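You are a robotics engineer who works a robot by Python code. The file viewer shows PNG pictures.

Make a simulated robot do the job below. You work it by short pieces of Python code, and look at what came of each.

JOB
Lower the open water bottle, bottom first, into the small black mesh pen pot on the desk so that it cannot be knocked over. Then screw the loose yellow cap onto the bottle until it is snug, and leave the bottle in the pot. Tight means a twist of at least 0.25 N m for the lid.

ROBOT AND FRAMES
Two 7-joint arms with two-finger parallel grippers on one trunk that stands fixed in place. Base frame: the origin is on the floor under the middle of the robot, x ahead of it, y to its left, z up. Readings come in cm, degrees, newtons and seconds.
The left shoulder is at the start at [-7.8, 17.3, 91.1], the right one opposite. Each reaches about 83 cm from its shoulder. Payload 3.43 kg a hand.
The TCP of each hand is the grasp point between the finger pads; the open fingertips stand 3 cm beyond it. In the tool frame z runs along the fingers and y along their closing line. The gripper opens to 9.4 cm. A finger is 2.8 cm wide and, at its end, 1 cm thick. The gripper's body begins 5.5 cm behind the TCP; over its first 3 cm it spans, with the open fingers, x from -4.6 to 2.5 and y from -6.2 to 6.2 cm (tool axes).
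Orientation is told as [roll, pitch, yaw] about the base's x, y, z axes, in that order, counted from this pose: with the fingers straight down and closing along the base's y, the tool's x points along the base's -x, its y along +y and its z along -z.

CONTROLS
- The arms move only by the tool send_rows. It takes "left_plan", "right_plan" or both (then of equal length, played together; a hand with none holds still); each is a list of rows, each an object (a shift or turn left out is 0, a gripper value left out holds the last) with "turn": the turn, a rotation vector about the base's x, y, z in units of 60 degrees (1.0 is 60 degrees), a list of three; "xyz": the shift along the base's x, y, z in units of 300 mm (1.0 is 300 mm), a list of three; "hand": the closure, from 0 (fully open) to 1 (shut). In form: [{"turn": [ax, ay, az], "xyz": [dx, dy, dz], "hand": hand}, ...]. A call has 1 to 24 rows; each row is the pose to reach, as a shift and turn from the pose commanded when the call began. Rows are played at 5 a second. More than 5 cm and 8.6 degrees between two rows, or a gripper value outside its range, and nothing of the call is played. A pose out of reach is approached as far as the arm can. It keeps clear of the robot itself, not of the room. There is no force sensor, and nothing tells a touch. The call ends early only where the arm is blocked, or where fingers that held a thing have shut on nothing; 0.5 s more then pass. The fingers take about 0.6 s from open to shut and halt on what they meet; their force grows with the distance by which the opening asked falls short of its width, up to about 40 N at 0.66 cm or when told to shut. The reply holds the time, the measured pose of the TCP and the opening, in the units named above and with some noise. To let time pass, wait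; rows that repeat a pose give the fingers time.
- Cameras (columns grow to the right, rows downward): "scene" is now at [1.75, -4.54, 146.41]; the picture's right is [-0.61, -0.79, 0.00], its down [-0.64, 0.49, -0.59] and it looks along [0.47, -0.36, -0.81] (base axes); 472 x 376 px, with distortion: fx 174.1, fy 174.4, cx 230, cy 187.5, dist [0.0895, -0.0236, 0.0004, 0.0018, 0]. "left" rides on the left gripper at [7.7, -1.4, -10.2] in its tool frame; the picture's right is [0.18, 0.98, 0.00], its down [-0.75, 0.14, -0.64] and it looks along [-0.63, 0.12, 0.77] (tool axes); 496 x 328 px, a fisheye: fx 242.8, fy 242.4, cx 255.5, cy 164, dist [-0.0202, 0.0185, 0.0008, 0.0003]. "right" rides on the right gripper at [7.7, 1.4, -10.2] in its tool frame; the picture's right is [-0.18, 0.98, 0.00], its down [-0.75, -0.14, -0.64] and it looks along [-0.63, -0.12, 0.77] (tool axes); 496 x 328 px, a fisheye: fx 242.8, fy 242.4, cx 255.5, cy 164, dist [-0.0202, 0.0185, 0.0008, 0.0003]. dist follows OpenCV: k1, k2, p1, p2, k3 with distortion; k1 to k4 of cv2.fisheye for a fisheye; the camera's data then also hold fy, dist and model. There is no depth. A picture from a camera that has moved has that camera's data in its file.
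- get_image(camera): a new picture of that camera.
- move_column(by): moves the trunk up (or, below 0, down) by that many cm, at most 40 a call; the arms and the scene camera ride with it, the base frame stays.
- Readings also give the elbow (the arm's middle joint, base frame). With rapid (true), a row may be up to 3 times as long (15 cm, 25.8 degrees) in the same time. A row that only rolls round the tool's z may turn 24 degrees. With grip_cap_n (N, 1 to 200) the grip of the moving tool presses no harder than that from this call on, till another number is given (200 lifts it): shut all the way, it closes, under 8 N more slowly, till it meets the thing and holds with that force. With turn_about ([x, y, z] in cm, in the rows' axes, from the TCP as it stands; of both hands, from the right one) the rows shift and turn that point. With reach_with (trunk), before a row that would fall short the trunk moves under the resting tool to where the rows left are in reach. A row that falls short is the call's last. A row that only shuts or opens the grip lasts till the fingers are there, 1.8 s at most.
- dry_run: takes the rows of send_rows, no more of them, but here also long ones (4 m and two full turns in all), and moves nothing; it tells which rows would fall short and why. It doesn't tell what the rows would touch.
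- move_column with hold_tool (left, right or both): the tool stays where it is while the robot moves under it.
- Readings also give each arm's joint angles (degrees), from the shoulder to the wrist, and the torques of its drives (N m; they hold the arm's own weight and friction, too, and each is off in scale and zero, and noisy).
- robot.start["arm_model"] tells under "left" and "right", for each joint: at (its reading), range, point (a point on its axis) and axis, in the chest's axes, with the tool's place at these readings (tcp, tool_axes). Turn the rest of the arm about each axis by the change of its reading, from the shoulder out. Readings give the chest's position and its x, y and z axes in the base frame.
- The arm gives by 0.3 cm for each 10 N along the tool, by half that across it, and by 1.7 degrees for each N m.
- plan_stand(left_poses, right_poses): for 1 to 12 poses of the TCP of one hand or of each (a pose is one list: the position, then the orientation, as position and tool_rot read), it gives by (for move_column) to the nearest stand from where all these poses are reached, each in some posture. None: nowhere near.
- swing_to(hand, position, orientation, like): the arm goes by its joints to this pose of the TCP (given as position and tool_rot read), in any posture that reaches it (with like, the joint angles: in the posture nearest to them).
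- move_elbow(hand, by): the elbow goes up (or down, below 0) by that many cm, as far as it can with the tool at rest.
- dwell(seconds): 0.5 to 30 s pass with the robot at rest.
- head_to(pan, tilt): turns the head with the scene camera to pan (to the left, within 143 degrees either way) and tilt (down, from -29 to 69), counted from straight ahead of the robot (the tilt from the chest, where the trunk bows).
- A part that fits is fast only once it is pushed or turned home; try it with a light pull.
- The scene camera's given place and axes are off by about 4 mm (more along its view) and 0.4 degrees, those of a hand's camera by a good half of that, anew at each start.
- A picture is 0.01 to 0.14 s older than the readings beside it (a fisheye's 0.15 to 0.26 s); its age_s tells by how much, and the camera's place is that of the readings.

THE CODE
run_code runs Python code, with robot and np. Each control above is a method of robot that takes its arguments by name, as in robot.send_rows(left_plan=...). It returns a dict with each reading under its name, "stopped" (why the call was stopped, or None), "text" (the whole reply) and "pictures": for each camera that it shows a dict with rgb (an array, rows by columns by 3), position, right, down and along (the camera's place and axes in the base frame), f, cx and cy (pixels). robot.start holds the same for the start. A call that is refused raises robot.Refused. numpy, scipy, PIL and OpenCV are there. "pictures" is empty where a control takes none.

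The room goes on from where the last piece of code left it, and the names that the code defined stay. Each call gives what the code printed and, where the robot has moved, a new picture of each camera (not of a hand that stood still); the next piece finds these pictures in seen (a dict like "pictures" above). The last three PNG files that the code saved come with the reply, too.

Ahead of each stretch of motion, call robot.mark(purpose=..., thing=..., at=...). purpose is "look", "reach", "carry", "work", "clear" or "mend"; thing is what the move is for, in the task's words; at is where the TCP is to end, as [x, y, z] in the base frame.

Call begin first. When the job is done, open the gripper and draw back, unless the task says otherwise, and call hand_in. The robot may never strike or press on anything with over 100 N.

Request:
begin()

```text
The code runs in /workdir/runs/start0.
clock: 0.0
left_position: [29.06, -5.82, 107.32]
left_tool_rot: [0.0, 0.1, 0.0]
left_opening: 9.4
left_joint angles: [-52.0, 26.1, -1.3, 60.8, -20.8, 101.1, 46.3]
left_joint torques: [-3.88, -10.42, 2.24, -5.55, 0.16, 0.26, 0.05]
left_elbow: [8.61, 14.03, 118.97]
right_position: [23.72, -35.72, 115.55]
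right_tool_rot: [0.0, 0.0, 0.1]
right_opening: 9.39
right_joint angles: [14.0, -4.3, 11.7, 56.6, -20.2, 114.0, -14.7]
right_joint torques: [-1.52, -9.31, 2.07, -4.83, -0.05, 0.04, 0.02]
right_elbow: [-0.95, -27.92, 120.97]
trunk travel left (down, up): [-18.7, 14.9]
chest position: [-10.71, -0.09, 91.59]
chest axes: [[0.9823, 0.0002, -0.1872], [-0.0002, 1.0, 0.0], [0.1872, 0.0, 0.9823]]
head pan, tilt: [-37.8, 53.7]
at 0 s; pictures: scene, right, left
```

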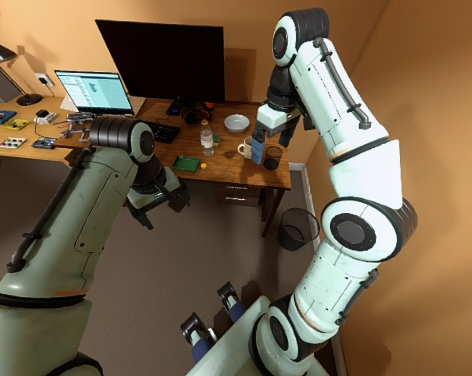

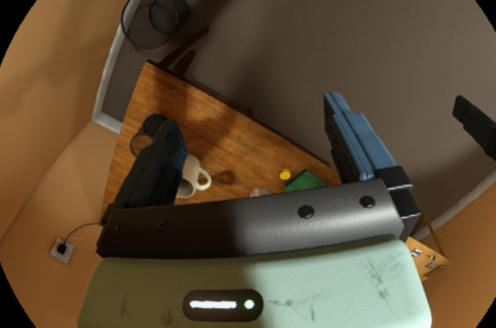

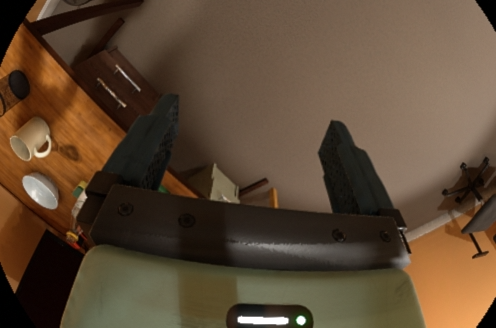

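```python
import cv2, json
from PIL import Image
s=robot.start
print({k:v for k,v in s.items() if k not in('pictures','text')})
for k,p in s['pictures'].items():
    print(k,{a:b for a,b in p.items() if a!='rgb'})
def save(img,name,box=None,z=4):
    if box: img=img[box[1]:box[3],box[0]:box[2]]
    Image.fromarray(cv2.resize(np.ascontiguousarray(img),None,fx=z,fy=z,interpolation=cv2.INTER_CUBIC)).save(name)
save(s['pictures']['scene']['rgb'],'a.png',(150,90,310,210),7)
save(s['pictures']['right']['rgb'],'b.png',None,3)
save(s['pictures']['scene']['rgb'],'c.png',None,3)
```

```text
{'stopped': None, 'clock': 0.0, 'left_position': [29.06, -5.82, 107.32], 'left_tool_rot': [0.0, 0.1, 0.0], 'left_opening': 9.4, 'left_joint angles': [-52.0, 26.1, -1.3, 60.8, -20.8, 101.1, 46.3], 'left_joint torques': [-3.88, -10.42, 2.24, -5.55, 0.16, 0.26, 0.05], 'left_elbow': [8.61, 14.03, 118.97], 'right_position': [23.72, -35.72, 115.55], 'right_tool_rot': [0.0, 0.0, 0.1], 'right_opening': 9.39, 'right_joint angles': [14.0, -4.3, 11.7, 56.6, -20.2, 114.0, -14.7], 'right_joint torques': [-1.52, -9.31, 2.07, -4.83, -0.05, 0.04, 0.02], 'right_elbow': [-0.95, -27.92, 120.97], 'trunk travel left (down, up)': [-18.7, 14.9], 'chest position': [-10.71, -0.09, 91.59], 'chest axes': [[0.9823, 0.0002, -0.1872], [-0.0002, 1.0, 0.0], [0.1872, 0.0, 0.9823]], 'head pan, tilt': [-37.8, 53.7], 'arm_model': {'left': {'at': [-51.97, 26.13, -1.26, 60.78, -20.83, 101.12, 46.29], 'range': [[-129.0, 129.0], [-84.0, 118.0], [-147.0, 147.0], [2.0, 147.0], [-164.0, 164.0], [-115.0, 115.0], [-172.0, 172.0]], 'point': [[3.0, 11.92, -14.85], [3.0, 17.34, 0.0], [5.62, 17.17, 9.31], [13.77, 13.92, 30.4], [19.62, 8.5, 36.7], [32.37, -5.85, 43.11], [33.68, -5.85, 36.23]], 'axis': [[0.0, 0.3429, 0.9394], [0.7877, 0.5787,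 -0.2112], [-0.2713, 0.018, -0.9624], [0.7754, 0.5964, -0.2074], [-0.6301, 0.7091, -0.3164], [0.71, 0.6911, 0.1352], [-0.1872, 0.0001, 0.9823]], 'slides': [False, False, False, False, False, False, False], 'tcp': [36.21, -5.85, 22.97], 'tool_axes': [[-0.9823, -0.0002, -0.1872], [-0.0002, 1.0, -0.0001], [0.1872, -0.0001, -0.9823]]}, 'right': {'at': [14.04, -4.31, 11.72, 56.57, -20.16, 114.05, -14.67], 'range': [[-129.0, 129.0], [-84.0, 118.0], [-147.0, 147.0], [2.0, 147.0], [-164.0, 164.0], [-115.0, 115.0], [-172.0, 172.0]], 'point': [[3.0, -11.92, -14.85], [3.0, -17.34, 0.0], [2.29, -20.49, 9.12], [4.19, -28.04, 30.6], [9.56, -31.08, 38.67], [25.58, -35.76, 50.12], [26.89, -35.76, 43.25]], 'axis': [[0.0, 0.3429, -0.9394], [0.2426, 0.9113, 0.3327], [-0.0729, -0.3248, 0.943], [0.0409, 0.9437, 0.3282], [0.7915, -0.2311, 0.5658], [0.2486, 0.9674, 0.0474], [0.1873, 0.0, -0.9823]], 'slides': [False, False, False, False, False, False, False], 'tcp': [29.42, -35.76, 29.98], 'tool_axes': [[-0.9823, -0.0001, -0.1873], [-0.0001, 1.0, 0.0], [0.1873, 0.0, -0.9823]]}}}
scene {'position': array([  1.75,  -4.54, 146.41]), 'right': array([-0.6128, -0.7903,  0.    ]), 'down': array([-0.6365,  0.4935, -0.5927]), 'along': array([ 0.4684, -0.3632, -0.8054]), 'f': 174.1, 'cx': 230.0, 'cy': 187.5, 'fy': 174.4, 'dist': array([ 0.0895, -0.0236,  0.0004,  0.0018,  0.    ]), 'model': 'radial', 'age_s': 0.037}
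right {'position': array([ 16.14, -34.32, 125.7 ]), 'right': array([ 1.832e-01,  9.831e-01, -6.000e-04]), 'down': array([ 0.7537, -0.14  ,  0.6421]), 'along': array([ 0.6311, -0.1181, -0.7666]), 'f': 242.8, 'cx': 255.5, 'cy': 164.0, 'fy': 242.4, 'dist': array([-0.0202,  0.0185,  0.0008,  0.0003]), 'model': 'fisheye', 'age_s': 0.233}
left {'position': array([ 21.44,  -7.43, 117.49]), 'right': array([-1.859e-01,  9.825e-01, -4.000e-04]), 'down': array([0.7541, 0.1429, 0.641 ]), 'along': array([ 0.6299,  0.1189, -0.7676]), 'f': 242.8, 'cx': 255.5, 'cy': 164.0, 'fy': 242.4, 'dist': array([-0.0202,  0.0185,  0.0008,  0.0003]), 'model': 'fisheye', 'age_s': 0.166}
at 0 s; pictures: a.png, b.png, c.png
```

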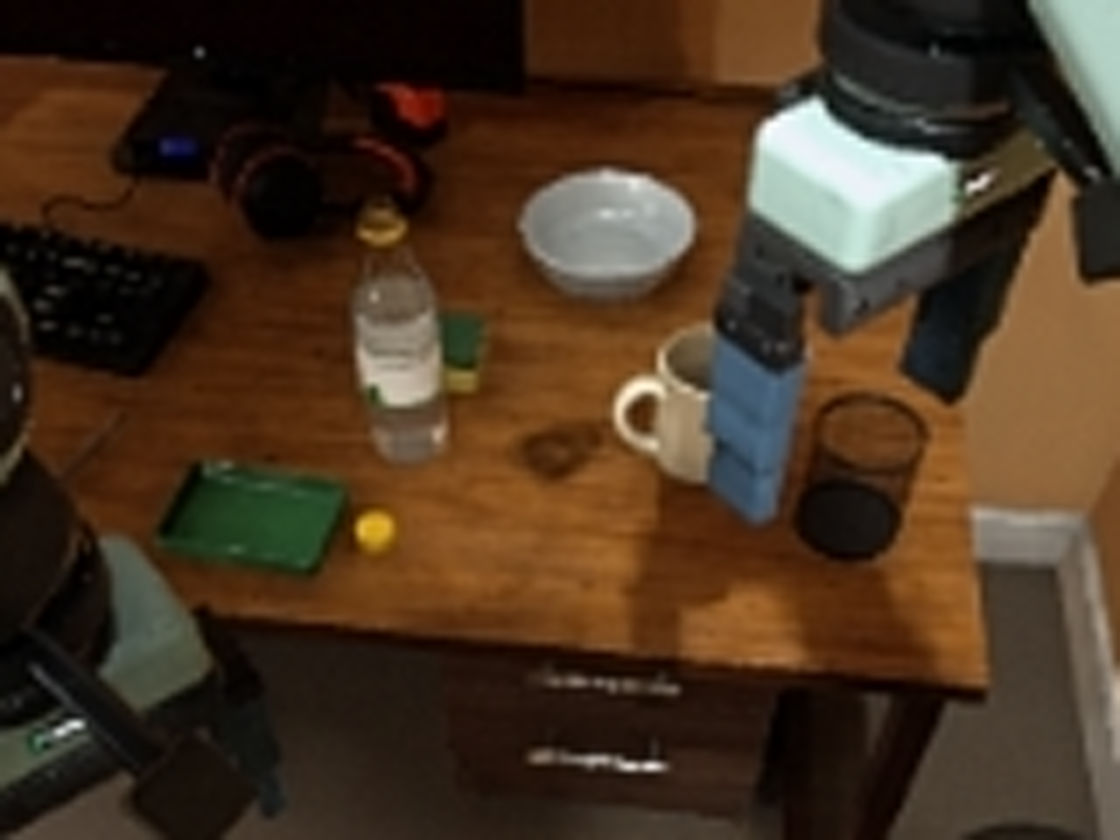

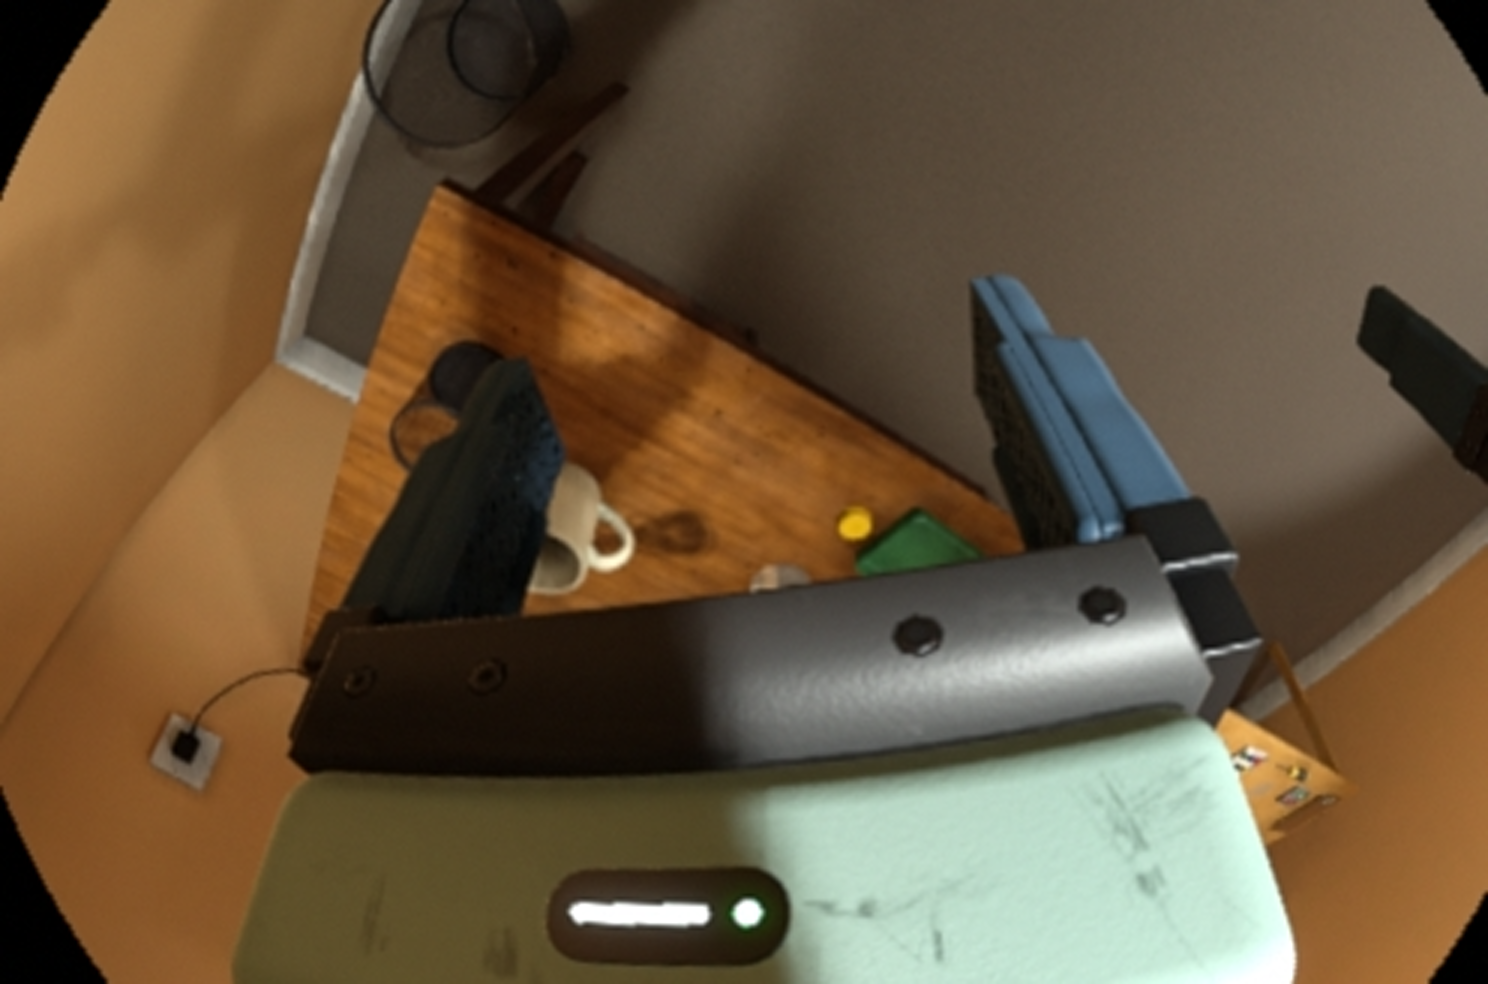

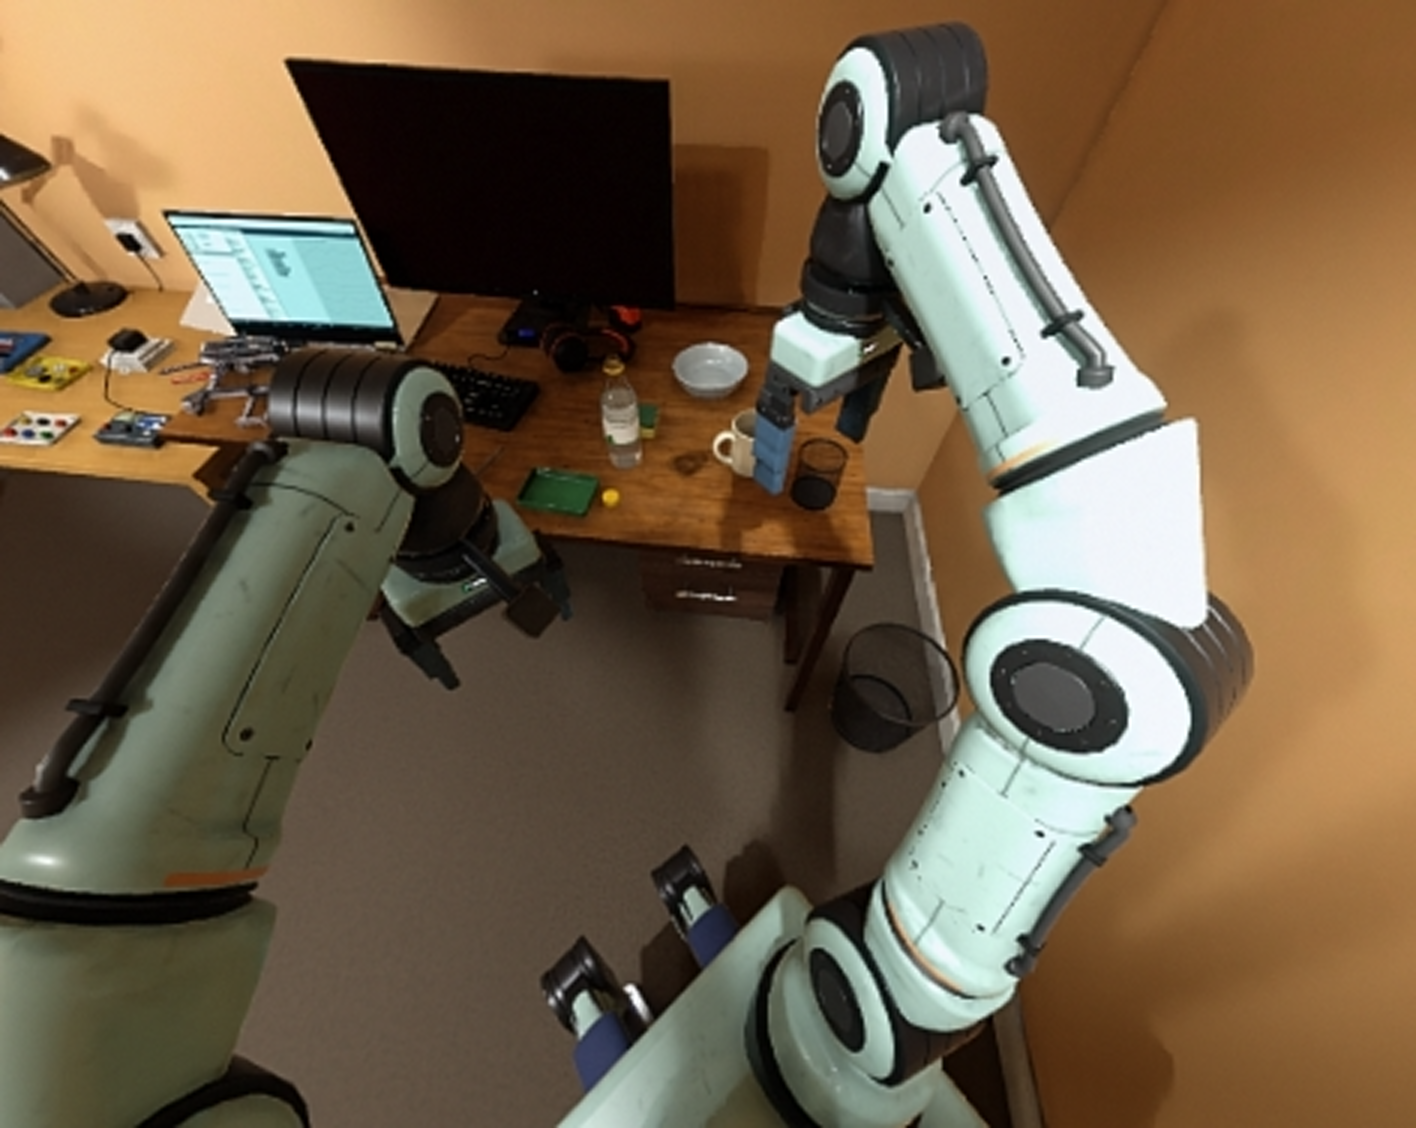

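```python
from scipy.spatial.transform import Rotation as Rot
def KD(p):
    K=np.array([[p['f'],0,p['cx']],[0,p.get('fy',p['f']),p['cy']],[0,0,1.]])
    return K,np.array(p['dist'],float)
def camR(p): return np.array([p['right'],p['down'],p['along']],float).T
def ray(p,u,v):
    K,D=KD(p)
    pt=np.array([[[u,v]]],float)
    if p['model']=='fisheye': n=cv2.fisheye.undistortPoints(pt,K,D)[0,0]
    else: n=cv2.undistortPointsIter(pt,K,D,None,None,(3,100,1e-9))[0,0]
    d=camR(p)@np.array([n[0],n[1],1.]); return np.array(p['position'],float),d/np.linalg.norm(d)
def proj(p,X):
    X=np.atleast_2d(np.array(X,float)); K,D=KD(p)
    c=(X-p['position'])@camR(p)
    if p['model']=='fisheye':
        r=np.hypot(c[:,0],c[:,1]); th=np.arctan2(r,c[:,2])
        td=th*(1+D[0]*th**2+D[1]*th**4+D[2]*th**6+D[3]*th**8)
        return np.c_[K[0,0]*td*c[:,0]/r+K[0,2],K[1,1]*td*c[:,1]/r+K[1,2]]
    return cv2.projectPoints(c.reshape(-1,1,3),np.zeros(3),np.zeros(3),K,D)[0][:,0]
def onz(p,u,v,z):
    o,d=ray(p,u,v); return o+d*(z-o[2])/d[2]
def tri(*obs):
    A=np.zeros((3,3));b=np.zeros(3);rs=[]
    for p,u,v in obs:
        o,d=ray(p,u,v);M=np.eye(3)-np.outer(d,d);A+=M;b+=M@o;rs.append((o,M))
    X=np.linalg.solve(A,b); return X.round(2),[round(float(np.linalg.norm(M@(X-o))),2) for o,M in rs]
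def grab(cam,n=6):
    ps=[]
    for i in range(n):
        r=robot.get_image(camera=cam); ps.append(r['pictures'][cam])
    p=dict(ps[-1]); p['rgb']=np.mean([q['rgb'].astype(float) for q in ps],0).clip(0,255).astype(np.uint8)
    for k in('position','right','down','along'): p[k]=np.mean([q[k] for q in ps],0)
    return p
def view(p,name,box=None,z=4,pts=None,gamma=1.0,grid=10):
    img=p['rgb']; 
    if box is None: box=(0,0,img.shape[1],img.shape[0])
    img=img[box[1]:box[3],box[0]:box[2]]
    img=(255*(img/255.)**gamma).astype(np.uint8)
    im=cv2.resize(np.ascontiguousarray(img),None,fx=z,fy=z,interpolation=cv2.INTER_CUBIC)
    if grid:
        for u in range(-(-box[0]//grid)*grid,box[2],grid):
            x=int((u-box[0]+.5)*z); cv2.line(im,(x,0),(x,8),(255,255,255),1); cv2.putText(im,str(u),(x-12,20),0,0.35,(0,255,255),1)
        for v in range(-(-box[1]//grid)*grid,box[3],grid):
            y=int((v-box[1]+.5)*z); cv2.line(im,(0,y),(8,y),(255,255,255),1); cv2.putText(im,str(v),(10,y+4),0,0.35,(0,255,255),1)
    if pts is not None:
        for q in proj(p,pts):
            if np.all(np.isfinite(q)) and abs(q).max()<5000: cv2.circle(im,(int((q[0]-box[0]+.5)*z),int((q[1]-box[1]+.5)*z)),1,(0,255,255),-1)
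    Image.fromarray(im).save(name)
S0=grab('scene');R0=grab('right');L0=grab('left')
print(robot.get_image(camera='scene').keys())
view(S0,'a.png',(185,105,295,185),12,gamma=.7)
view(R0,'b.png',(115,95,315,210),7,gamma=.7)
view(L0,'c.png',(0,55,130,250),6,gamma=.7)
```

```text
dict_keys(['stopped', 'text', 'taken', 'pictures'])
at 0 s; pictures: a.png, b.png, c.png
```

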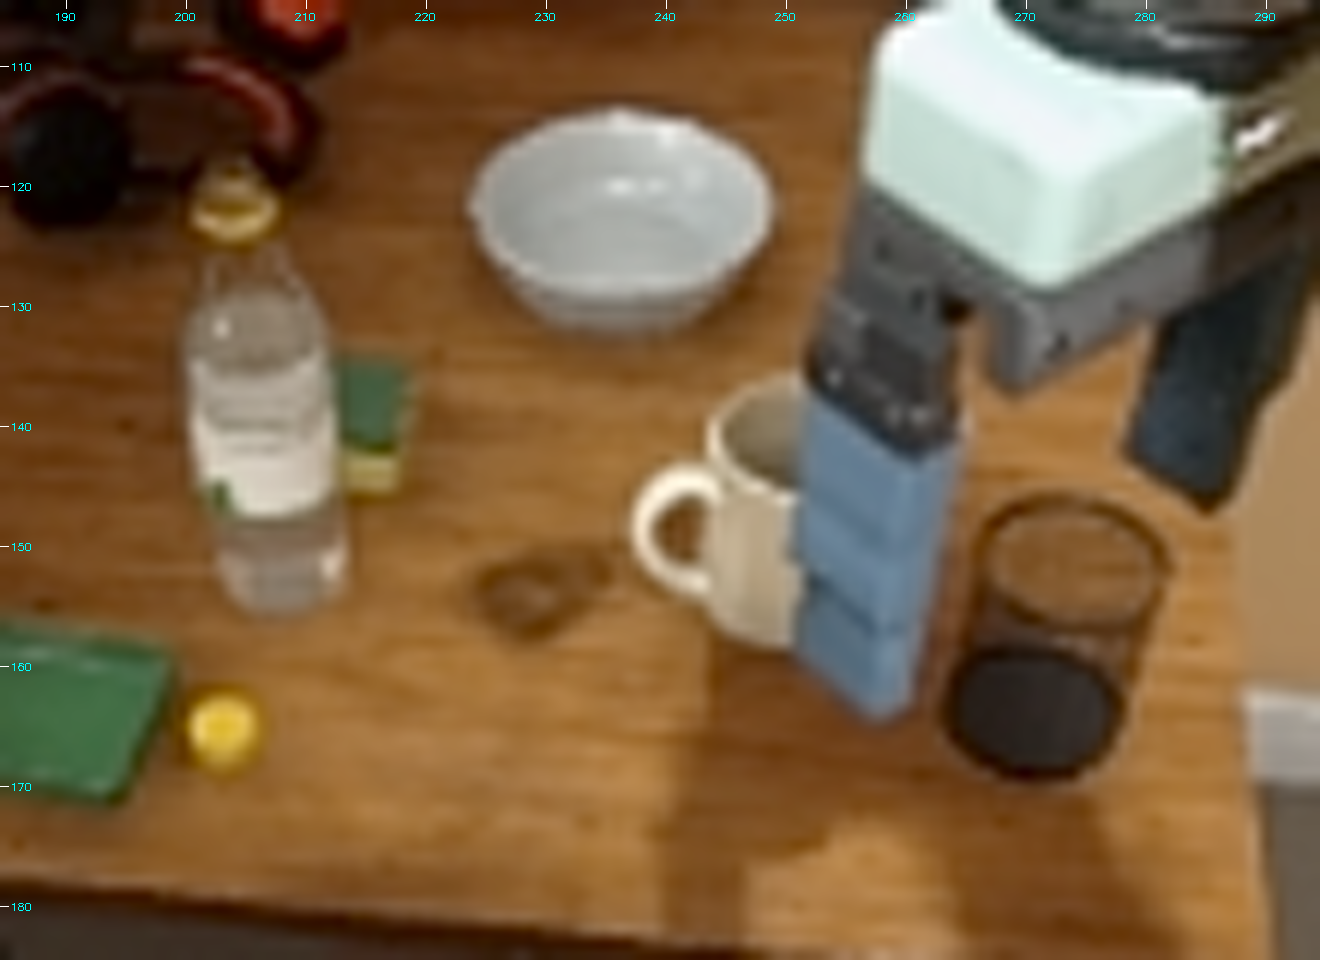

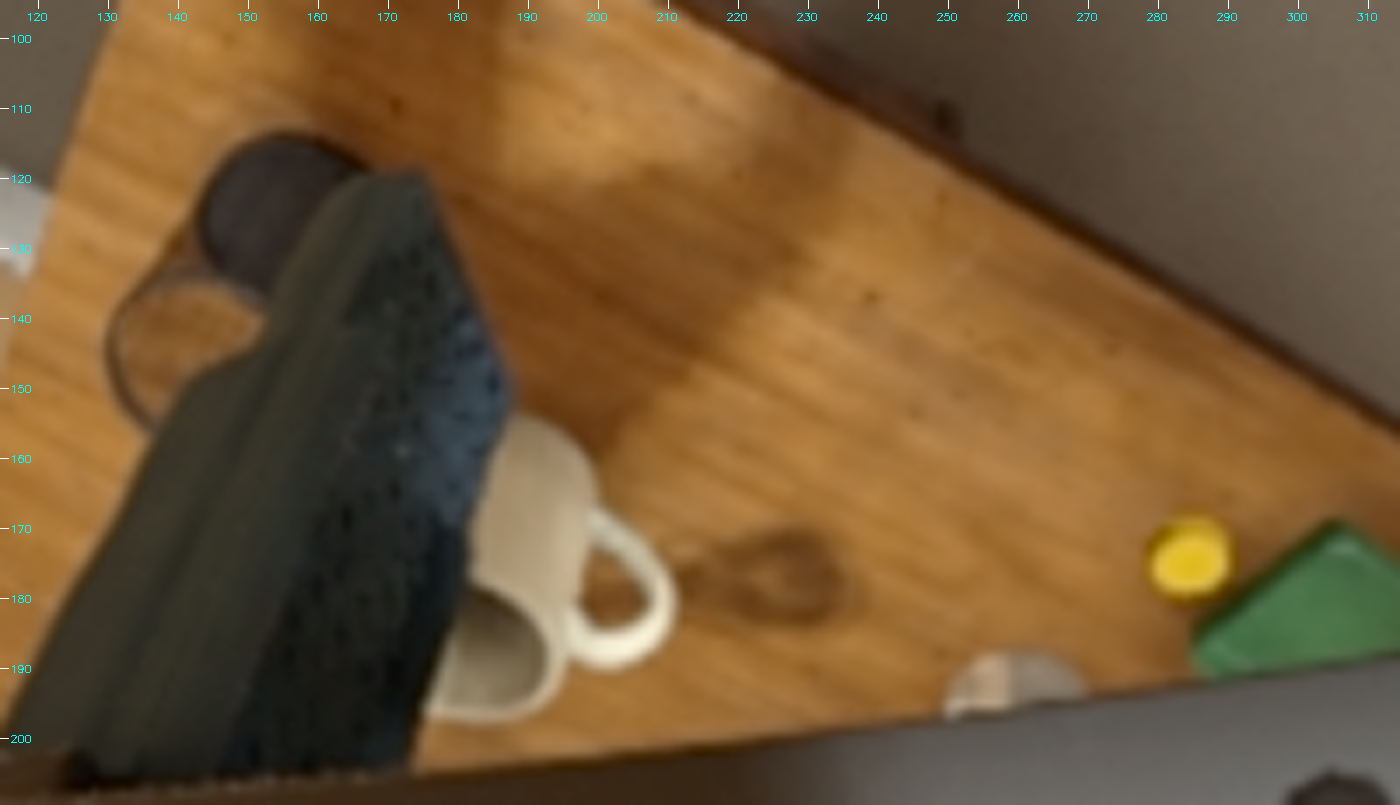

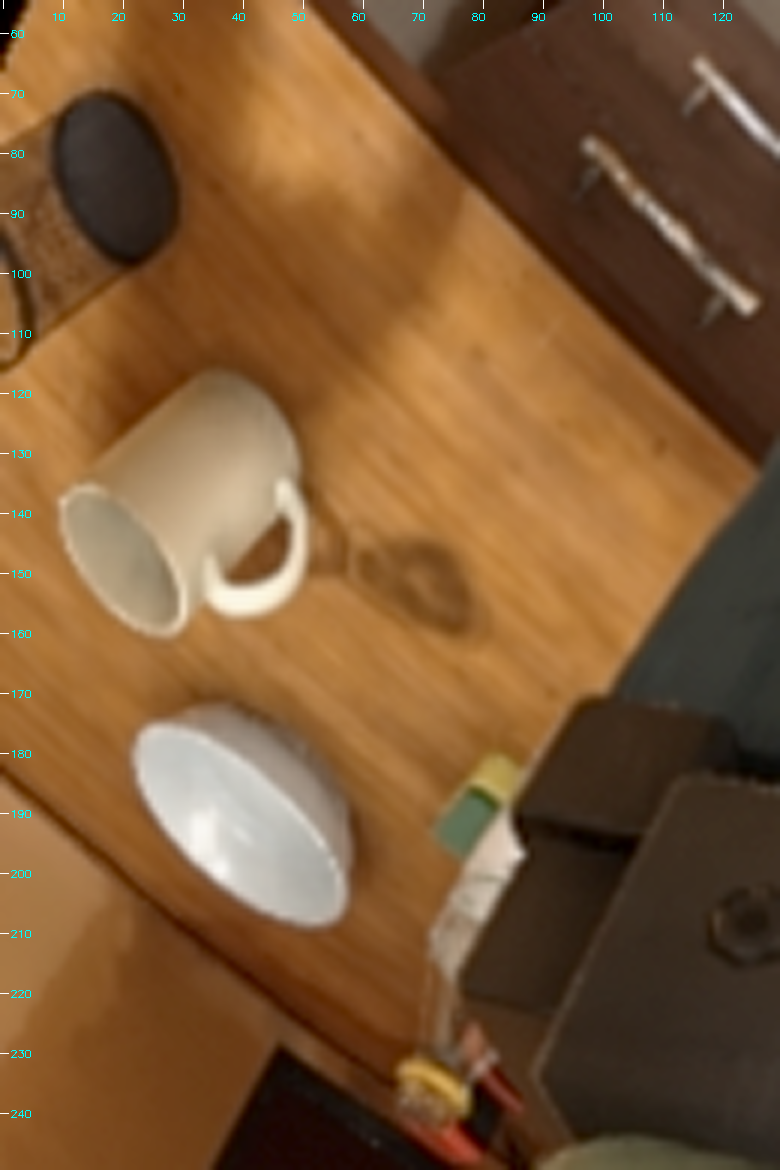

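```python
print('cap',tri((S0,203.1,164.8),(R0,284.7,175.0)))
print('stain',tri((S0,228.6,153.8),(R0,227,177.3),(L0,69.5,151.3)))
print('potbot',tri((S0,270.5,163.9),(R0,156.5,126),(L0,19,84)))
print('ring',tri((S0,204.1,122),(L0,72,235.5)))
print('desk corner',tri((S0,290.5,188),(R0,146.5,61)))
print('mug rim',tri((S0,251,140.5),(L0,20.5,147.5),(R0,181,187)))
print('bowl rim',tri((S0,236.2,121.7),(L0,39.5,191.5)))
for z in(73,74,75,76):
  print(z,'bottle base',onz(S0,208,151.5,z),'cap',onz(S0,203.1,164.8,z+1.3),'pot',onz(S0,270.5,163.9,z+.3))
```

```text
cap (array([ 65.3 , -34.76,  73.83]), [0.57, 0.57])
stain (array([ 61.16, -50.73,  75.92]), [1.14, 0.55, 0.61])
potbot (array([ 41.25, -64.37,  75.46]), [0.75, 0.71, 0.06])
ring (array([ 71.62, -42.96,  94.35]), [0.63, 0.63])
desk corner (array([ 23.9 , -59.88,  76.06]), [0.23, 0.23])
mug rim (array([ 54.81, -60.69,  84.36]), [0.89, 0.44, 0.46])
bowl rim (array([ 79.46, -70.63,  79.09]), [0.81, 0.81])
73 bottle base [ 74.38443136 -43.75035919  73.        ] cap [ 65.64351158 -34.77554201  74.3       ] pot [ 43.30163044 -66.19215958  73.3       ]
74 bottle base [ 73.39499625 -43.21623088  74.        ] cap [ 64.75745539 -34.35624452  75.3       ] pot [ 42.73328644 -65.34888014  74.3       ]
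75 bottle base [ 72.40556114 -42.68210257  75.        ] cap [ 63.87139921 -33.93694703  76.3       ] pot [ 42.16494243 -64.50560071  75.3       ]
76 bottle base [ 71.41612603 -42.14797426  76.        ] cap [ 62.98534302 -33.51764954  77.3       ] pot [ 41.59659842 -63.66232127  76.3       ]
at 0 s; pictures: none, as the robot has not moved
```

```python
R0m=np.diag([-1.,1,-1])
def rpy2R(r): return Rot.from_euler('xyz',r,degrees=True).as_matrix()@R0m
def R2rpy(R): return Rot.from_matrix(R@R0m.T).as_euler('xyz',degrees=True)
def toolR(az,down,roll=0):
    # fingers point to azimuth az, 'down' degrees under the horizontal; roll 0: tool x (camera) is under/behind
    return Rot.from_euler('z',az,degrees=True).as_matrix()@Rot.from_euler('y',-(90-down),degrees=True).as_matrix()@R0m@Rot.from_euler('z',roll,degrees=True).as_matrix()
def pose(p,R): return [float(x) for x in list(p)+list(R2rpy(R))]
import warnings; warnings.filterwarnings('ignore')
def ps(l=None,r=None):
    kw={}
    if l: kw['left_poses']=l
    if r: kw['right_poses']=r
    try:
        a=robot.plan_stand(**kw); return a
    except robot.Refused as e: return str(e)
print(toolR(0,0).round(2))
print('bottle side',ps(r=[pose([72,-42.7,88],toolR(-20,5))]))
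print('cap top',ps(r=[pose([64,-34,78],toolR(-20,90))]))
print('cap top L',ps(l=[pose([64,-34,78],toolR(-20,90))]))
print('pot top R',ps(r=[pose([42,-64.5,98],toolR(-20,90))]))
print('pot top L',ps(l=[pose([42,-64.5,98],toolR(-20,90))]))
print('pot side L',ps(l=[pose([42,-64.5,88],toolR(-70,5))]))
print('bottle side L',ps(l=[pose([72,-42.7,88],toolR(-45,5))]))
for u,v in[(185,178),(245,184),(290.5,188),(287,130),(250,104),(150,99)]: print(onz(S0,u,v,75.3).round(1))
```

```text
[[-0.  0.  1.]
 [ 0.  1.  0.]
 [-1.  0. -0.]]
bottle side {'stopped': None, 'text': 'by: None', 'by': None, 'pictures': {}}
cap top {'stopped': None, 'text': 'by: None', 'by': None, 'pictures': {}}
cap top L {'stopped': None, 'text': 'by: None', 'by': None, 'pictures': {}}
pot top R {'stopped': None, 'text': 'by: None', 'by': None, 'pictures': {}}
pot top L {'stopped': None, 'text': 'by: None', 'by': None, 'pictures': {}}
pot side L {'stopped': None, 'text': 'by: None', 'by': None, 'pictures': {}}
bottle side L {'stopped': None, 'text': 'by: None', 'by': None, 'pictures': {}}
[ 62.5 -21.7  75.3]
[ 40.1 -44.1  75.3]
[ 24.3 -60.3  75.3]
[ 57.1 -94.6  75.3]
[ 96.  -96.8  75.3]
[147.6 -39.6  75.3]
at 0 s; pictures: scene
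```

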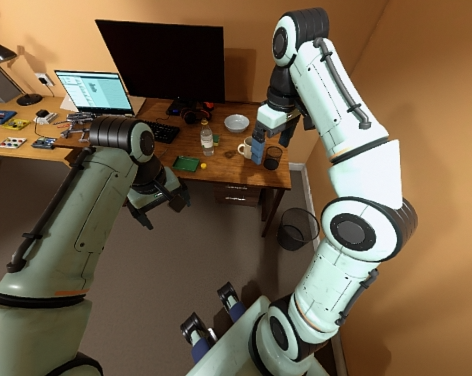

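```python
print(ps(r=[[23.72,-35.72,115.55,0,0,0]]))
AM=s['arm_model']
def fk_chest(side,q):
    m=AM[side]; T=np.eye(4); pts=[]; axs=[]
    for i in range(7):
        a=np.array(m['axis'][i]);a=a/np.linalg.norm(a); p=np.array(m['point'][i])
        pts.append(T[:3,:3]@p+T[:3,3]); axs.append(T[:3,:3]@a)
        R=Rot.from_rotvec(a*np.radians(q[i]-m['at'][i])).as_matrix()
        A=np.eye(4);A[:3,:3]=R;A[:3,3]=p-R@p; T=T@A
    return T[:3,:3]@np.array(m['tcp'])+T[:3,3], T[:3,:3]@np.array(m['tool_axes']).T, np.array(pts), np.array(axs)
C=np.array(s['chest axes']).T; c0=np.array(s['chest position'])
for side in('left','right'):
    p,R,pts,axs=fk_chest(side,s[side+'_joint angles'])
    print(side,C@p+c0,(C@R).round(2)); print((pts@C.T+c0).round(1)); print(np.linalg.norm(np.diff(np.vstack([pts,p]),axis=0),axis=1))
def dry(side,poses,cur):
    p0=np.array(cur[side+'_position']);Rc=rpy2R(cur[side+'_tool_rot'])
    rows=[{'xyz':list((np.array(p)-p0)/30),'turn':list(Rot.from_matrix(R@Rc.T).as_rotvec(degrees=True)/60)} for p,R in poses]
    try: return robot.dry_run(**{side+'_plan':rows})['text']
    except robot.Refused as e: return 'REF '+str(e)
print(dry('right',[([42,-64.5,98],toolR(-20,90))],s))
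print(dry('right',[([72,-42.7,88],toolR(-20,5))],s))
print(dry('right',[([64,-34,78],toolR(-20,45))],s))
print(dry('left',[([64,-34,78],toolR(-35,35))],s))
```

```text
{'stopped': None, 'text': 'by: 10.0', 'by': 10.0, 'pictures': {}}
left [ 29.15226894  -5.93004231 107.38772689] [[-1. -0.  0.]
 [-0.  1. -0.]
 [-0. -0. -1.]]
[[-10.5  11.8  76.4]
 [ -7.8  17.3  91. ]
 [ -3.5  17.1  99.7]
 [  8.5  13.8 118.9]
 [ 15.4   8.4 124. ]
 [ 29.1  -5.9 127.9]
 [ 29.1  -5.9 120.9]]
[15.80819091  9.67312773 22.84235321 10.16311468 20.23791244  7.00360621
 13.49920368]
right [ 23.82885231 -35.84879824 115.51573976] [[-1. -0.  0.]
 [-0.  1. -0.]
 [-0. -0. -1.]]
[[-10.5 -12.   76.4]
 [ -7.8 -17.4  91. ]
 [ -6.7 -20.6 100.1]
 [ -0.9 -28.1 120.9]
 [  5.9 -31.2 127.8]
 [ 23.8 -35.8 136. ]
 [ 23.8 -35.8 129. ]]
[15.80819091  9.67476098 22.84738278 10.15890742 20.23969614  6.99378295
 13.50902661]
right hand would fall short: row 1 (row 1: joint 6 at its end (1 is at the shoulder); short by 22.5 cm and 12.0 degrees; no clear posture reaches the last pose from here; with reach_with the robot looks for a place from which the rows are in reach)
right hand would fall short: row 1 (row 1: the arm is stretched; short by 1.1 cm and 2.0 degrees; the last pose is in reach with the trunk moved by 10.0 cm; with reach_with the robot looks for a place from which the rows are in reach)
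every row is in reach
left hand would fall short: row 1 (row 1: the arm is stretched; short by 18.1 cm and 22.0 degrees; no clear posture reaches the last pose from here; with reach_with the robot looks for a place from which the rows are in reach)
at 0 s; pictures: scene
```

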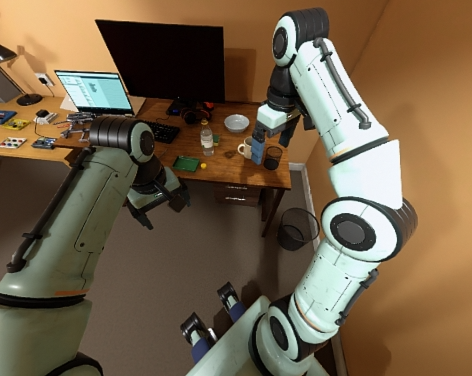

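```python
for u,v in[(301,171),(307,210),(314,250),(335,340)]: print('wall foot',onz(S0,u,v,0).round(1))
for x in (74,76,78,80,82,84,86,88):
    print(x,ps(r=[pose([x,-17.4,100],toolR(0,0))])['by'],dry('right',[([x,-17.4,100],toolR(0,0))],s)[40:200])
for x in (74,76,78,80,82,84,86,88):
    print(x,ps(r=[pose([x,-17.4,80],toolR(0,0))])['by'],dry('right',[([x,-17.4,80],toolR(0,0))],s)[40:200])
for d in (0,30,45,55,65,75,85):
    print(d,ps(r=[pose([42,-64.5,97],toolR(-45,d))])['by'],dry('right',[([42,-64.5,97],toolR(-45,d))],s)[:200])
```

```text
wall foot [  56.8 -146.3    0. ]
wall foot [  22.1 -111.6    0. ]
wall foot [ -4.  -85.8   0. ]
wall foot [-43.4 -50.4   0. ]
74 10.0 
76 None 1: the arm is stretched; short by 2.1 cm and 3.0 degrees; the last pose is in reach with the trunk moved by 10.0 cm; with reach_with the robot looks for a place
78 None 1: the arm is stretched; short by 4.9 cm and 8.0 degrees; no clear posture reaches the last pose from here; with reach_with the robot looks for a place from whi
80 None 1: the arm is stretched; short by 7.8 cm and 12.0 degrees; no clear posture reaches the last pose from here; with reach_with the robot looks for a place from wh
82 None 1: the arm is stretched; short by 11.0 cm and 16.0 degrees; no clear posture reaches the last pose from here; with reach_with the robot looks for a place from w
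84 None 1: the arm is stretched; short by 14.4 cm and 20.0 degrees; no clear posture reaches the last pose from here; with reach_with the robot looks for a place from w
86 None 1: the arm is stretched; short by 17.8 cm and 23.0 degrees; no clear posture reaches the last pose from here; with reach_with the robot looks for a place from w
88 None 1: the arm is stretched; short by 21.0 cm and 27.0 degrees; no clear posture reaches the last pose from here; with reach_with the robot looks for a place from w
74 None 
76 None 1: the arm is stretched; short by 1.8 cm and 3.0 degrees; the last pose is in reach with the trunk moved by -15.0 cm; with reach_with the robot looks for a plac
78 None 1: the arm is stretched; short by 4.0 cm and 6.0 degrees; no clear posture reaches the last pose from here; with reach_with the robot looks for a place from whi
80 None 1: the arm is stretched; short by 6.6 cm and 8.0 degrees; no clear posture reaches the last pose from here; with reach_with the robot looks for a place from whi
82 None 1: the arm is stretched; short by 8.8 cm and 12.0 degrees; no clear posture reaches the last pose from here; with reach_with the robot looks for a place from wh
84 None 1: the arm is stretched; short by 11.6 cm and 14.0 degrees; no clear posture reaches the last pose from here; with reach_with the robot looks for a place from w
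86 None 1: the arm is stretched; short by 14.2 cm and 17.0 degrees; no clear posture reaches the last pose from here; with reach_with the robot looks for a place from w
88 None 1: the arm is stretched; short by 17.0 cm and 20.0 degrees; no clear posture reaches the last pose from here; with reach_with the robot looks for a place from w
0 0.0 every row is in reach
30 10.0 every row is in reach
45 10.0 every row is in reach
55 10.0 every row is in reach
65 None right hand would fall short: row 1 (row 1: the arm is stretched; short by 6.3 cm and 8.0 degrees; the last pose is in reach with the trunk moved by 10.0 cm; with reach_with the robot looks for a place
75 None right hand would fall short: row 1 (row 1: the arm is stretched; short by 14.0 cm and 17.0 degrees; no clear posture reaches the last pose from here; it does with the tool turned by [-21.0, -21.0, 0.0
85 None right hand would fall short: row 1 (row 1: joint 6 at its end (1 is at the shoulder); short by 19.3 cm and 22.0 degrees; no clear posture reaches the last pose from here; with reach_with the robot loo
at 0 s; pictures: scene
```

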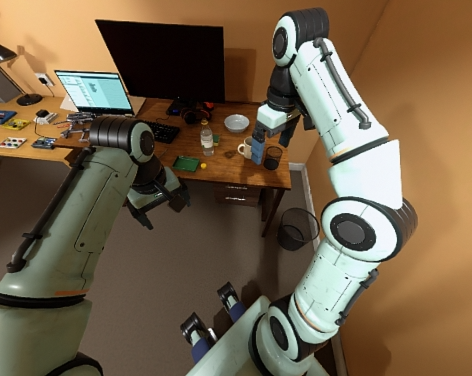

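```python
import re
def short(t):
    if 'every' in t: return 'OK'
    m=re.search(r'short by ([\d.]+)',t); n=re.search(r'trunk moved by ([-\d.]+)',t)
    return (m.group(1) if m else '?')+'/'+(n.group(1) if n else '-')
u=np.array([np.cos(np.radians(-17.7)),np.sin(np.radians(-17.7)),0])
for d in (0,8,15,25):
    print('bottle d',d,[ (k,short(dry('right',[(np.array([71.8,-42.8,88.5])+k*u,toolR(-17.7,d))],s))) for k in(-2,-1,-.5,0,.5,1,1.5,2,3)])
for d in (45,50,55,60,65):
    print('cap d',d,short(dry('right',[([63,-34,78.5],toolR(-13,d))],s)))
for d in (0,30,45,55):
    print('neck d',d,[(az,short(dry('right',[([41.5,-64,98],toolR(az,d))],s))) for az in (25,15,5,-5,-15,-75,-85,-95,-105,-115)])
```

```text
bottle d 0 [(-2, 'OK'), (-1, 'OK'), (-0.5, 'OK'), (0, '0.9/10.0'), (0.5, '1.5/-'), (1, '2.1/-'), (1.5, '2.7/-'), (2, '3.2/-'), (3, '4.5/-')]
bottle d 8 [(-2, 'OK'), (-1, 'OK'), (-0.5, '0.6/5.0'), (0, '1.2/10.0'), (0.5, '1.8/10.0'), (1, '2.5/-'), (1.5, '3.2/-'), (2, '3.9/-'), (3, '5.3/-')]
bottle d 15 [(-2, 'OK'), (-1, '0.7/5.0'), (-0.5, '1.4/10.0'), (0, '2.2/10.0'), (0.5, '2.9/10.0'), (1, '3.7/-'), (1.5, '4.4/-'), (2, '5.3/-'), (3, '7.0/-')]
bottle d 25 [(-2, '1.6/5.0'), (-1, '3.4/10.0'), (-0.5, '4.3/10.0'), (0, '5.3/-'), (0.5, '6.1/-'), (1, '7.1/-'), (1.5, '8.0/-'), (2, '9.0/-'), (3, '11.0/-')]
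cap d 45 OK
cap d 50 OK
cap d 55 OK
cap d 60 0.6/5.0
cap d 65 4.2/10.0
neck d 0 [(25, '1.3/10.0'), (15, 'OK'), (5, 'OK'), (-5, 'OK'), (-15, 'OK'), (-75, 'OK'), (-85, 'OK'), (-95, 'OK'), (-105, 'OK'), (-115, '1.8/10.0')]
neck d 30 [(25, '5.5/-'), (15, '0.8/5.0'), (5, 'OK'), (-5, 'OK'), (-15, 'OK'), (-75, 'OK'), (-85, 'OK'), (-95, 'OK'), (-105, '1.4/5.0'), (-115, '4.4/-')]
neck d 45 [(25, '9.2/-'), (15, '5.7/10.0'), (5, '1.2/5.0'), (-5, 'OK'), (-15, 'OK'), (-75, 'OK'), (-85, 'OK'), (-95, '1.9/5.0'), (-105, '4.7/10.0'), (-115, '7.3/-')]
neck d 55 [(25, '11.8/-'), (15, '9.4/-'), (5, '6.6/10.0'), (-5, '3.4/5.0'), (-15, 'OK'), (-75, '0.7/5.0'), (-85, '3.2/5.0'), (-95, '5.3/10.0'), (-105, '7.7/-'), (-115, '9.7/-')]
at 0 s; pictures: scene
```

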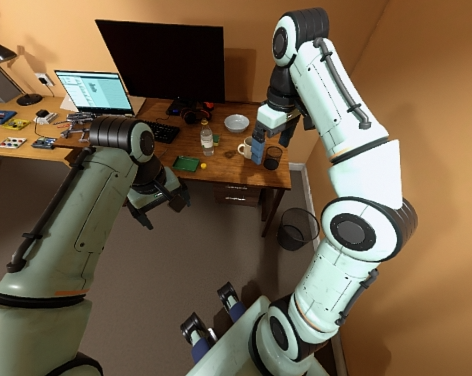

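```python
robot.mark(purpose='reach',thing='open water bottle',at=[71.5,-42.7,88.5])
cur=robot.move_column(by=10,hold_tool='right')
print(cur['text'])
S1=grab('scene');R1=grab('right');L1=grab('left')
print({k:v for k,v in S1.items() if k!='rgb'})
view(S1,'a.png',(170,90,310,220),9,gamma=.7)
view(L1,'c.png',(0,30,170,250),5,gamma=.7)
```

```text
clock: 2.3
left_position: [29.17, -5.82, 117.48]
left_tool_rot: [0.0, 0.1, 0.0]
left_opening: 9.4
left_joint angles: [-50.4, 24.2, 0.7, 67.3, -19.2, 98.9, 48.5]
left_joint torques: [-3.69, -9.51, 2.39, -6.24, 0.1, 0.33, -0.02]
left_elbow: [9.24, 15.27, 130.18]
right_position: [23.78, -35.73, 115.45]
right_tool_rot: [0.0, 0.0, 0.1]
right_opening: 9.39
right_joint angles: [17.1, -12.8, 5.6, 89.2, -16.6, 91.2, -15.1]
right_joint torques: [-1.42, -7.13, 2.61, -6.2, -0.01, 0.1, 0.02]
right_elbow: [-4.56, -27.26, 132.08]
trunk travel left (down, up): [-28.7, 4.9]
chest position: [-8.48, 0.07, 101.39]
chest axes: [[0.9906, 0.0, -0.1368], [0.0, 1.0, 0.0], [0.1368, 0.0, 0.9906]]
head pan, tilt: [-37.8, 53.7]
{'position': array([  1.41,  -4.55, 156.54]), 'right': array([-6.130e-01, -7.901e-01, -2.000e-04]), 'down': array([-0.6362,  0.4937, -0.5928]), 'along': array([ 0.4685, -0.3633, -0.8053]), 'f': 174.1, 'cx': 230.0, 'cy': 187.5, 'fy': 174.4, 'dist': array([ 0.0895, -0.0236,  0.0004,  0.0018,  0.    ]), 'model': 'radial', 'age_s': 0.023}
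at 2 s; pictures: scene, left, a.png, c.png
```

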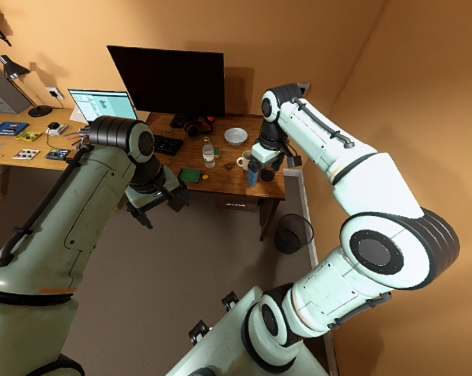

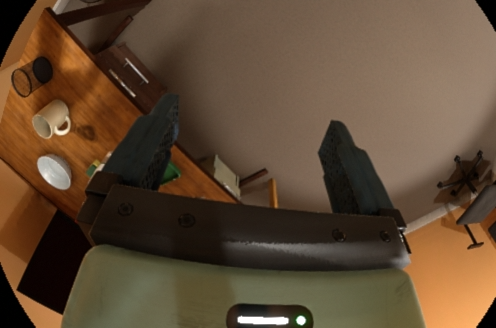

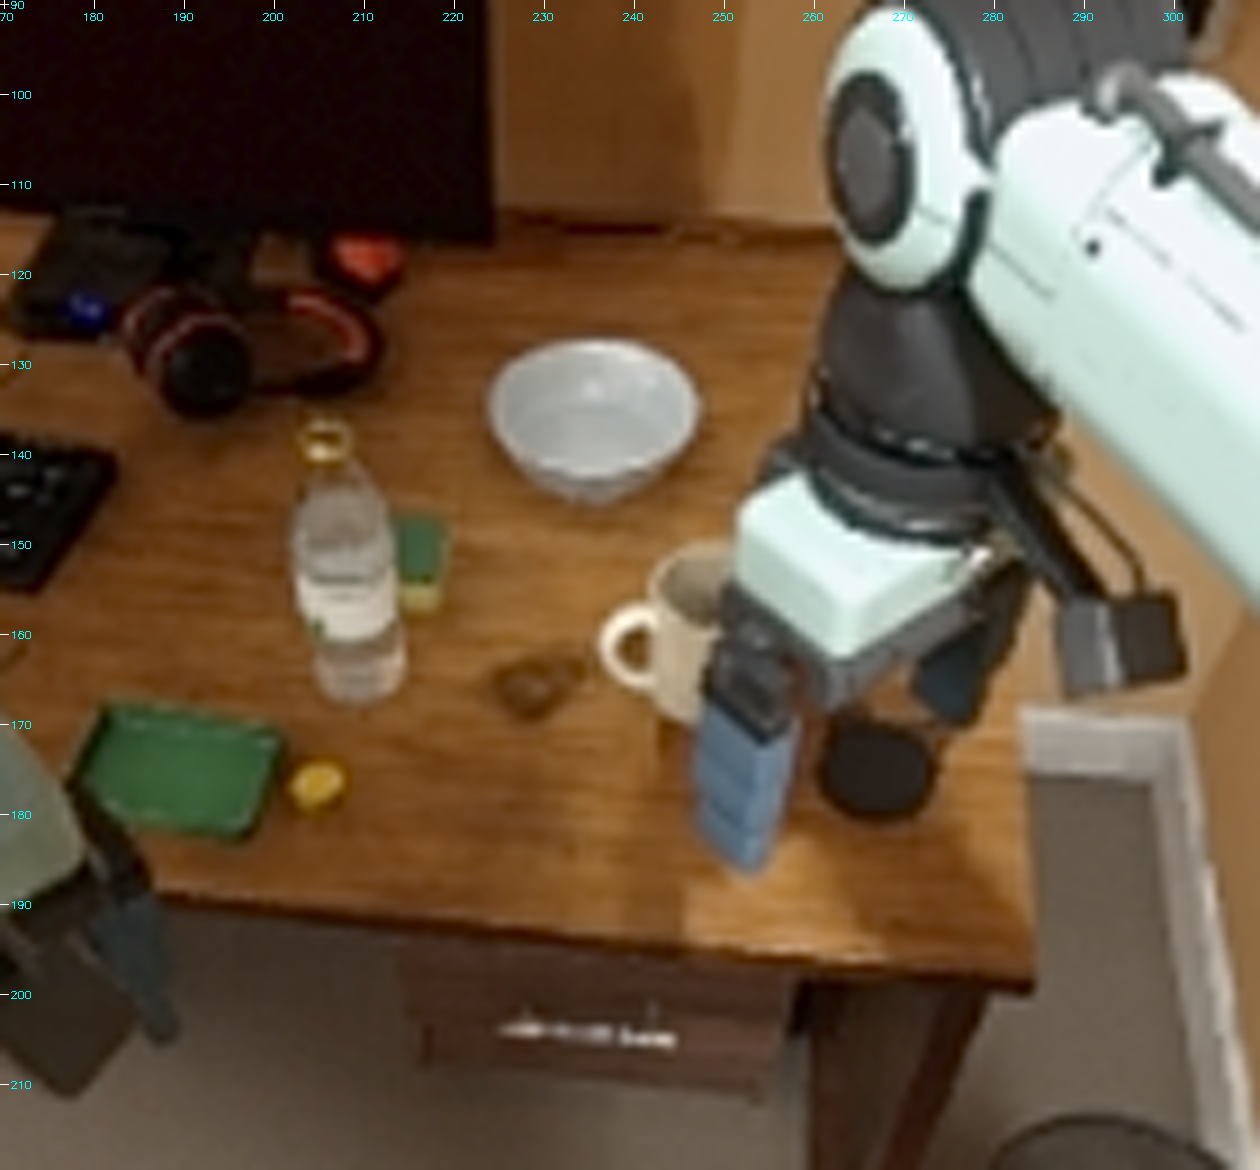

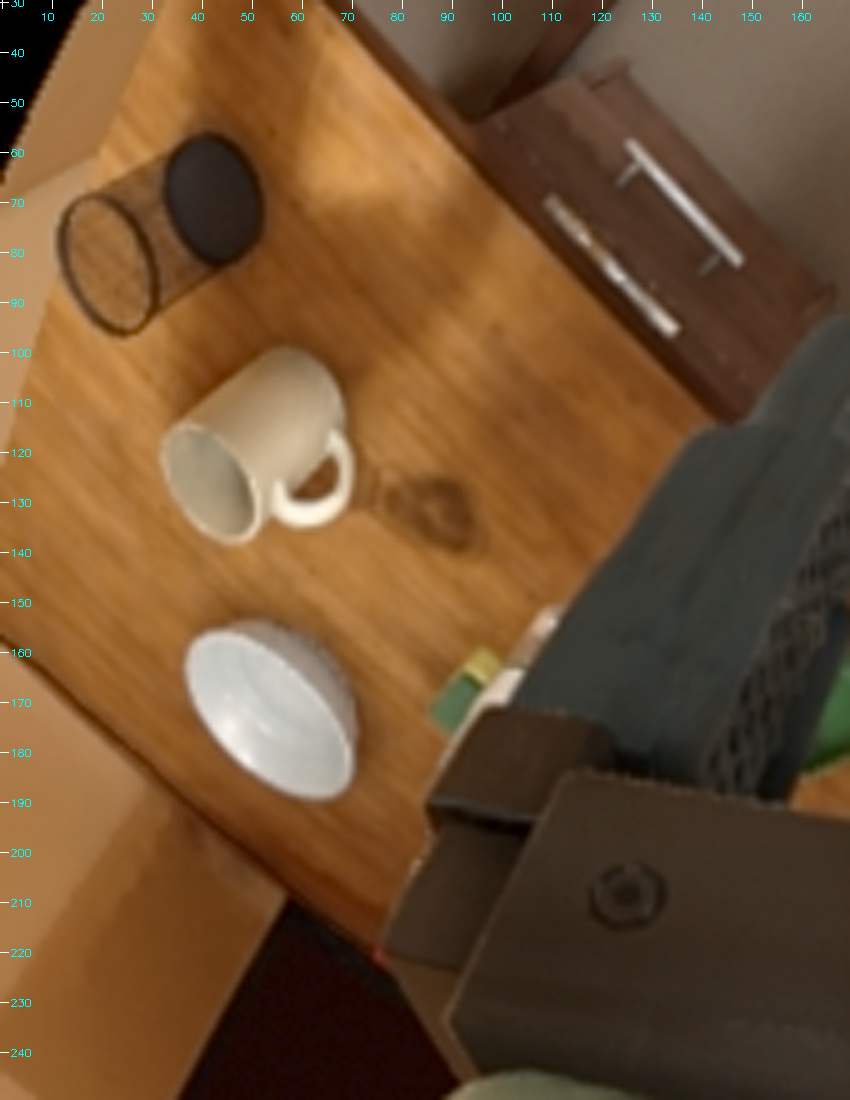

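```python
from scipy.spatial.transform import Slerp
def tcp(r,side='right'): return np.array(r[side+'_position'],float), rpy2R(r[side+'_tool_rot'])
p_,R_=tcp(cur)
CAMT=R_.T@(R1['position']-p_); CAMR=R_.T@camR(R1); print(CAMT,CAMR.T)
def cam_for(p,R):
    c=dict(R1); c['position']=np.array(p)+R@CAMT; M=R@CAMR; c['right'],c['down'],c['along']=M.T; return c
cmdP,cmdR=p_.copy(),R_.copy()
LOG=[]
def send(poses,hand=None,show=True,**kw):
    global cmdP,cmdR,cur
    rows=[]
    for i,(p,R) in enumerate(poses):
        r={'xyz':[float(x) for x in (np.array(p)-cmdP)/30],'turn':[float(x) for x in Rot.from_matrix(R@cmdR.T).as_rotvec(degrees=True)/60]}
        h=hand[i] if isinstance(hand,(list,np.ndarray)) else hand
        if h is not None: r['hand']=float(h)
        rows.append(r)
    cur=robot.send_rows(right_plan=rows,**kw)
    cmdP,cmdR=np.array(poses[-1][0],float),poses[-1][1].copy()
    LOG.append((cmdP.copy(),cmdR.copy(),{k:v for k,v in cur.items() if k!='pictures'}))
    if show: rep()
    return cur
def rep():
    p,R=tcp(cur)
    print('t',cur['clock'],'stopped',cur['stopped'],'pos',p,'err',(p-cmdP).round(2),'roterr',Rot.from_matrix(R@cmdR.T).as_rotvec(degrees=True).round(2),'open',cur['right_opening'])
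    print('  q',cur['right_joint angles'],'tau',cur['right_joint torques'],'elbow',cur['right_elbow'],'chest',cur['chest position'])
def ease(n): 
    t=np.arange(1,n+1)/n; return t*t*(3-2*t)
def line(p1,R1_,n,p0=None,R0_=None):
    p0=cmdP if p0 is None else np.array(p0,float); R0_=cmdR if R0_ is None else R0_
    sl=Slerp([0,1],Rot.from_matrix([R0_,R1_]))
    return [(p0+(np.array(p1)-p0)*t,sl(min(t,1)).as_matrix()) for t in ease(n)]
def dryp(poses):
    rows=[{'xyz':[float(x) for x in (np.array(p)-cmdP)/30],'turn':[float(x) for x in Rot.from_matrix(R@cmdR.T).as_rotvec(degrees=True)/60]} for p,R in poses]
    try: return robot.dry_run(right_plan=rows)['text']
    except robot.Refused as e: return 'REF '+str(e)
P=[[41.5,-64,75.5],[41.5,-64,85],[63,-34,76],[71.8,-42.8,75.5],[71.8,-42.8,96]]
for p,az,d in [([28,-36,111],-5,80),([32,-37,107],-12,73),([35,-38,105],-18,68),([40,-38,101],-18,58),([45,-38,98],-18,45),([52,-38,94],-18,30),([60,-39,90],-18,8)]:
    print(p,az,d,proj(cam_for(p,toolR(az,d)),P).round(0).tolist())
```

```text
[  7.65752742   1.42336707 -10.17      ] [[-0.18491538  0.98267876  0.        ]
 [-0.75375363 -0.14181576 -0.6416    ]
 [-0.63059379 -0.11870077  0.767     ]]
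[28, -36, 111] -5 80 [[149.0, 104.0], [136.0, 132.0], [295.0, 140.0], [270.0, 166.0], [275.0, 232.0]]
[32, -37, 107] -12 73 [[145.0, 90.0], [133.0, 123.0], [312.0, 112.0], [286.0, 142.0], [297.0, 216.0]]
[35, -38, 105] -18 68 [[144.0, 79.0], [132.0, 116.0], [326.0, 87.0], [300.0, 120.0], [316.0, 200.0]]
[40, -38, 101] -18 58 [[108.0, 56.0], [95.0, 101.0], [320.0, 54.0], [291.0, 90.0], [308.0, 183.0]]
[45, -38, 98] -18 45 [[60.0, 32.0], [48.0, 91.0], [313.0, 11.0], [279.0, 50.0], [298.0, 158.0]]
[52, -38, 94] -18 30 [[-25.0, 34.0], [-26.0, 116.0], [305.0, -40.0], [259.0, 7.0], [283.0, 146.0]]
[60, -39, 90] -18 8 [[-151.0, 123.0], [-94.0, 218.0], [318.0, -115.0], [230.0, -49.0], [269.0, 145.0]]
at 2 s; pictures: none, as the robot has not moved
```

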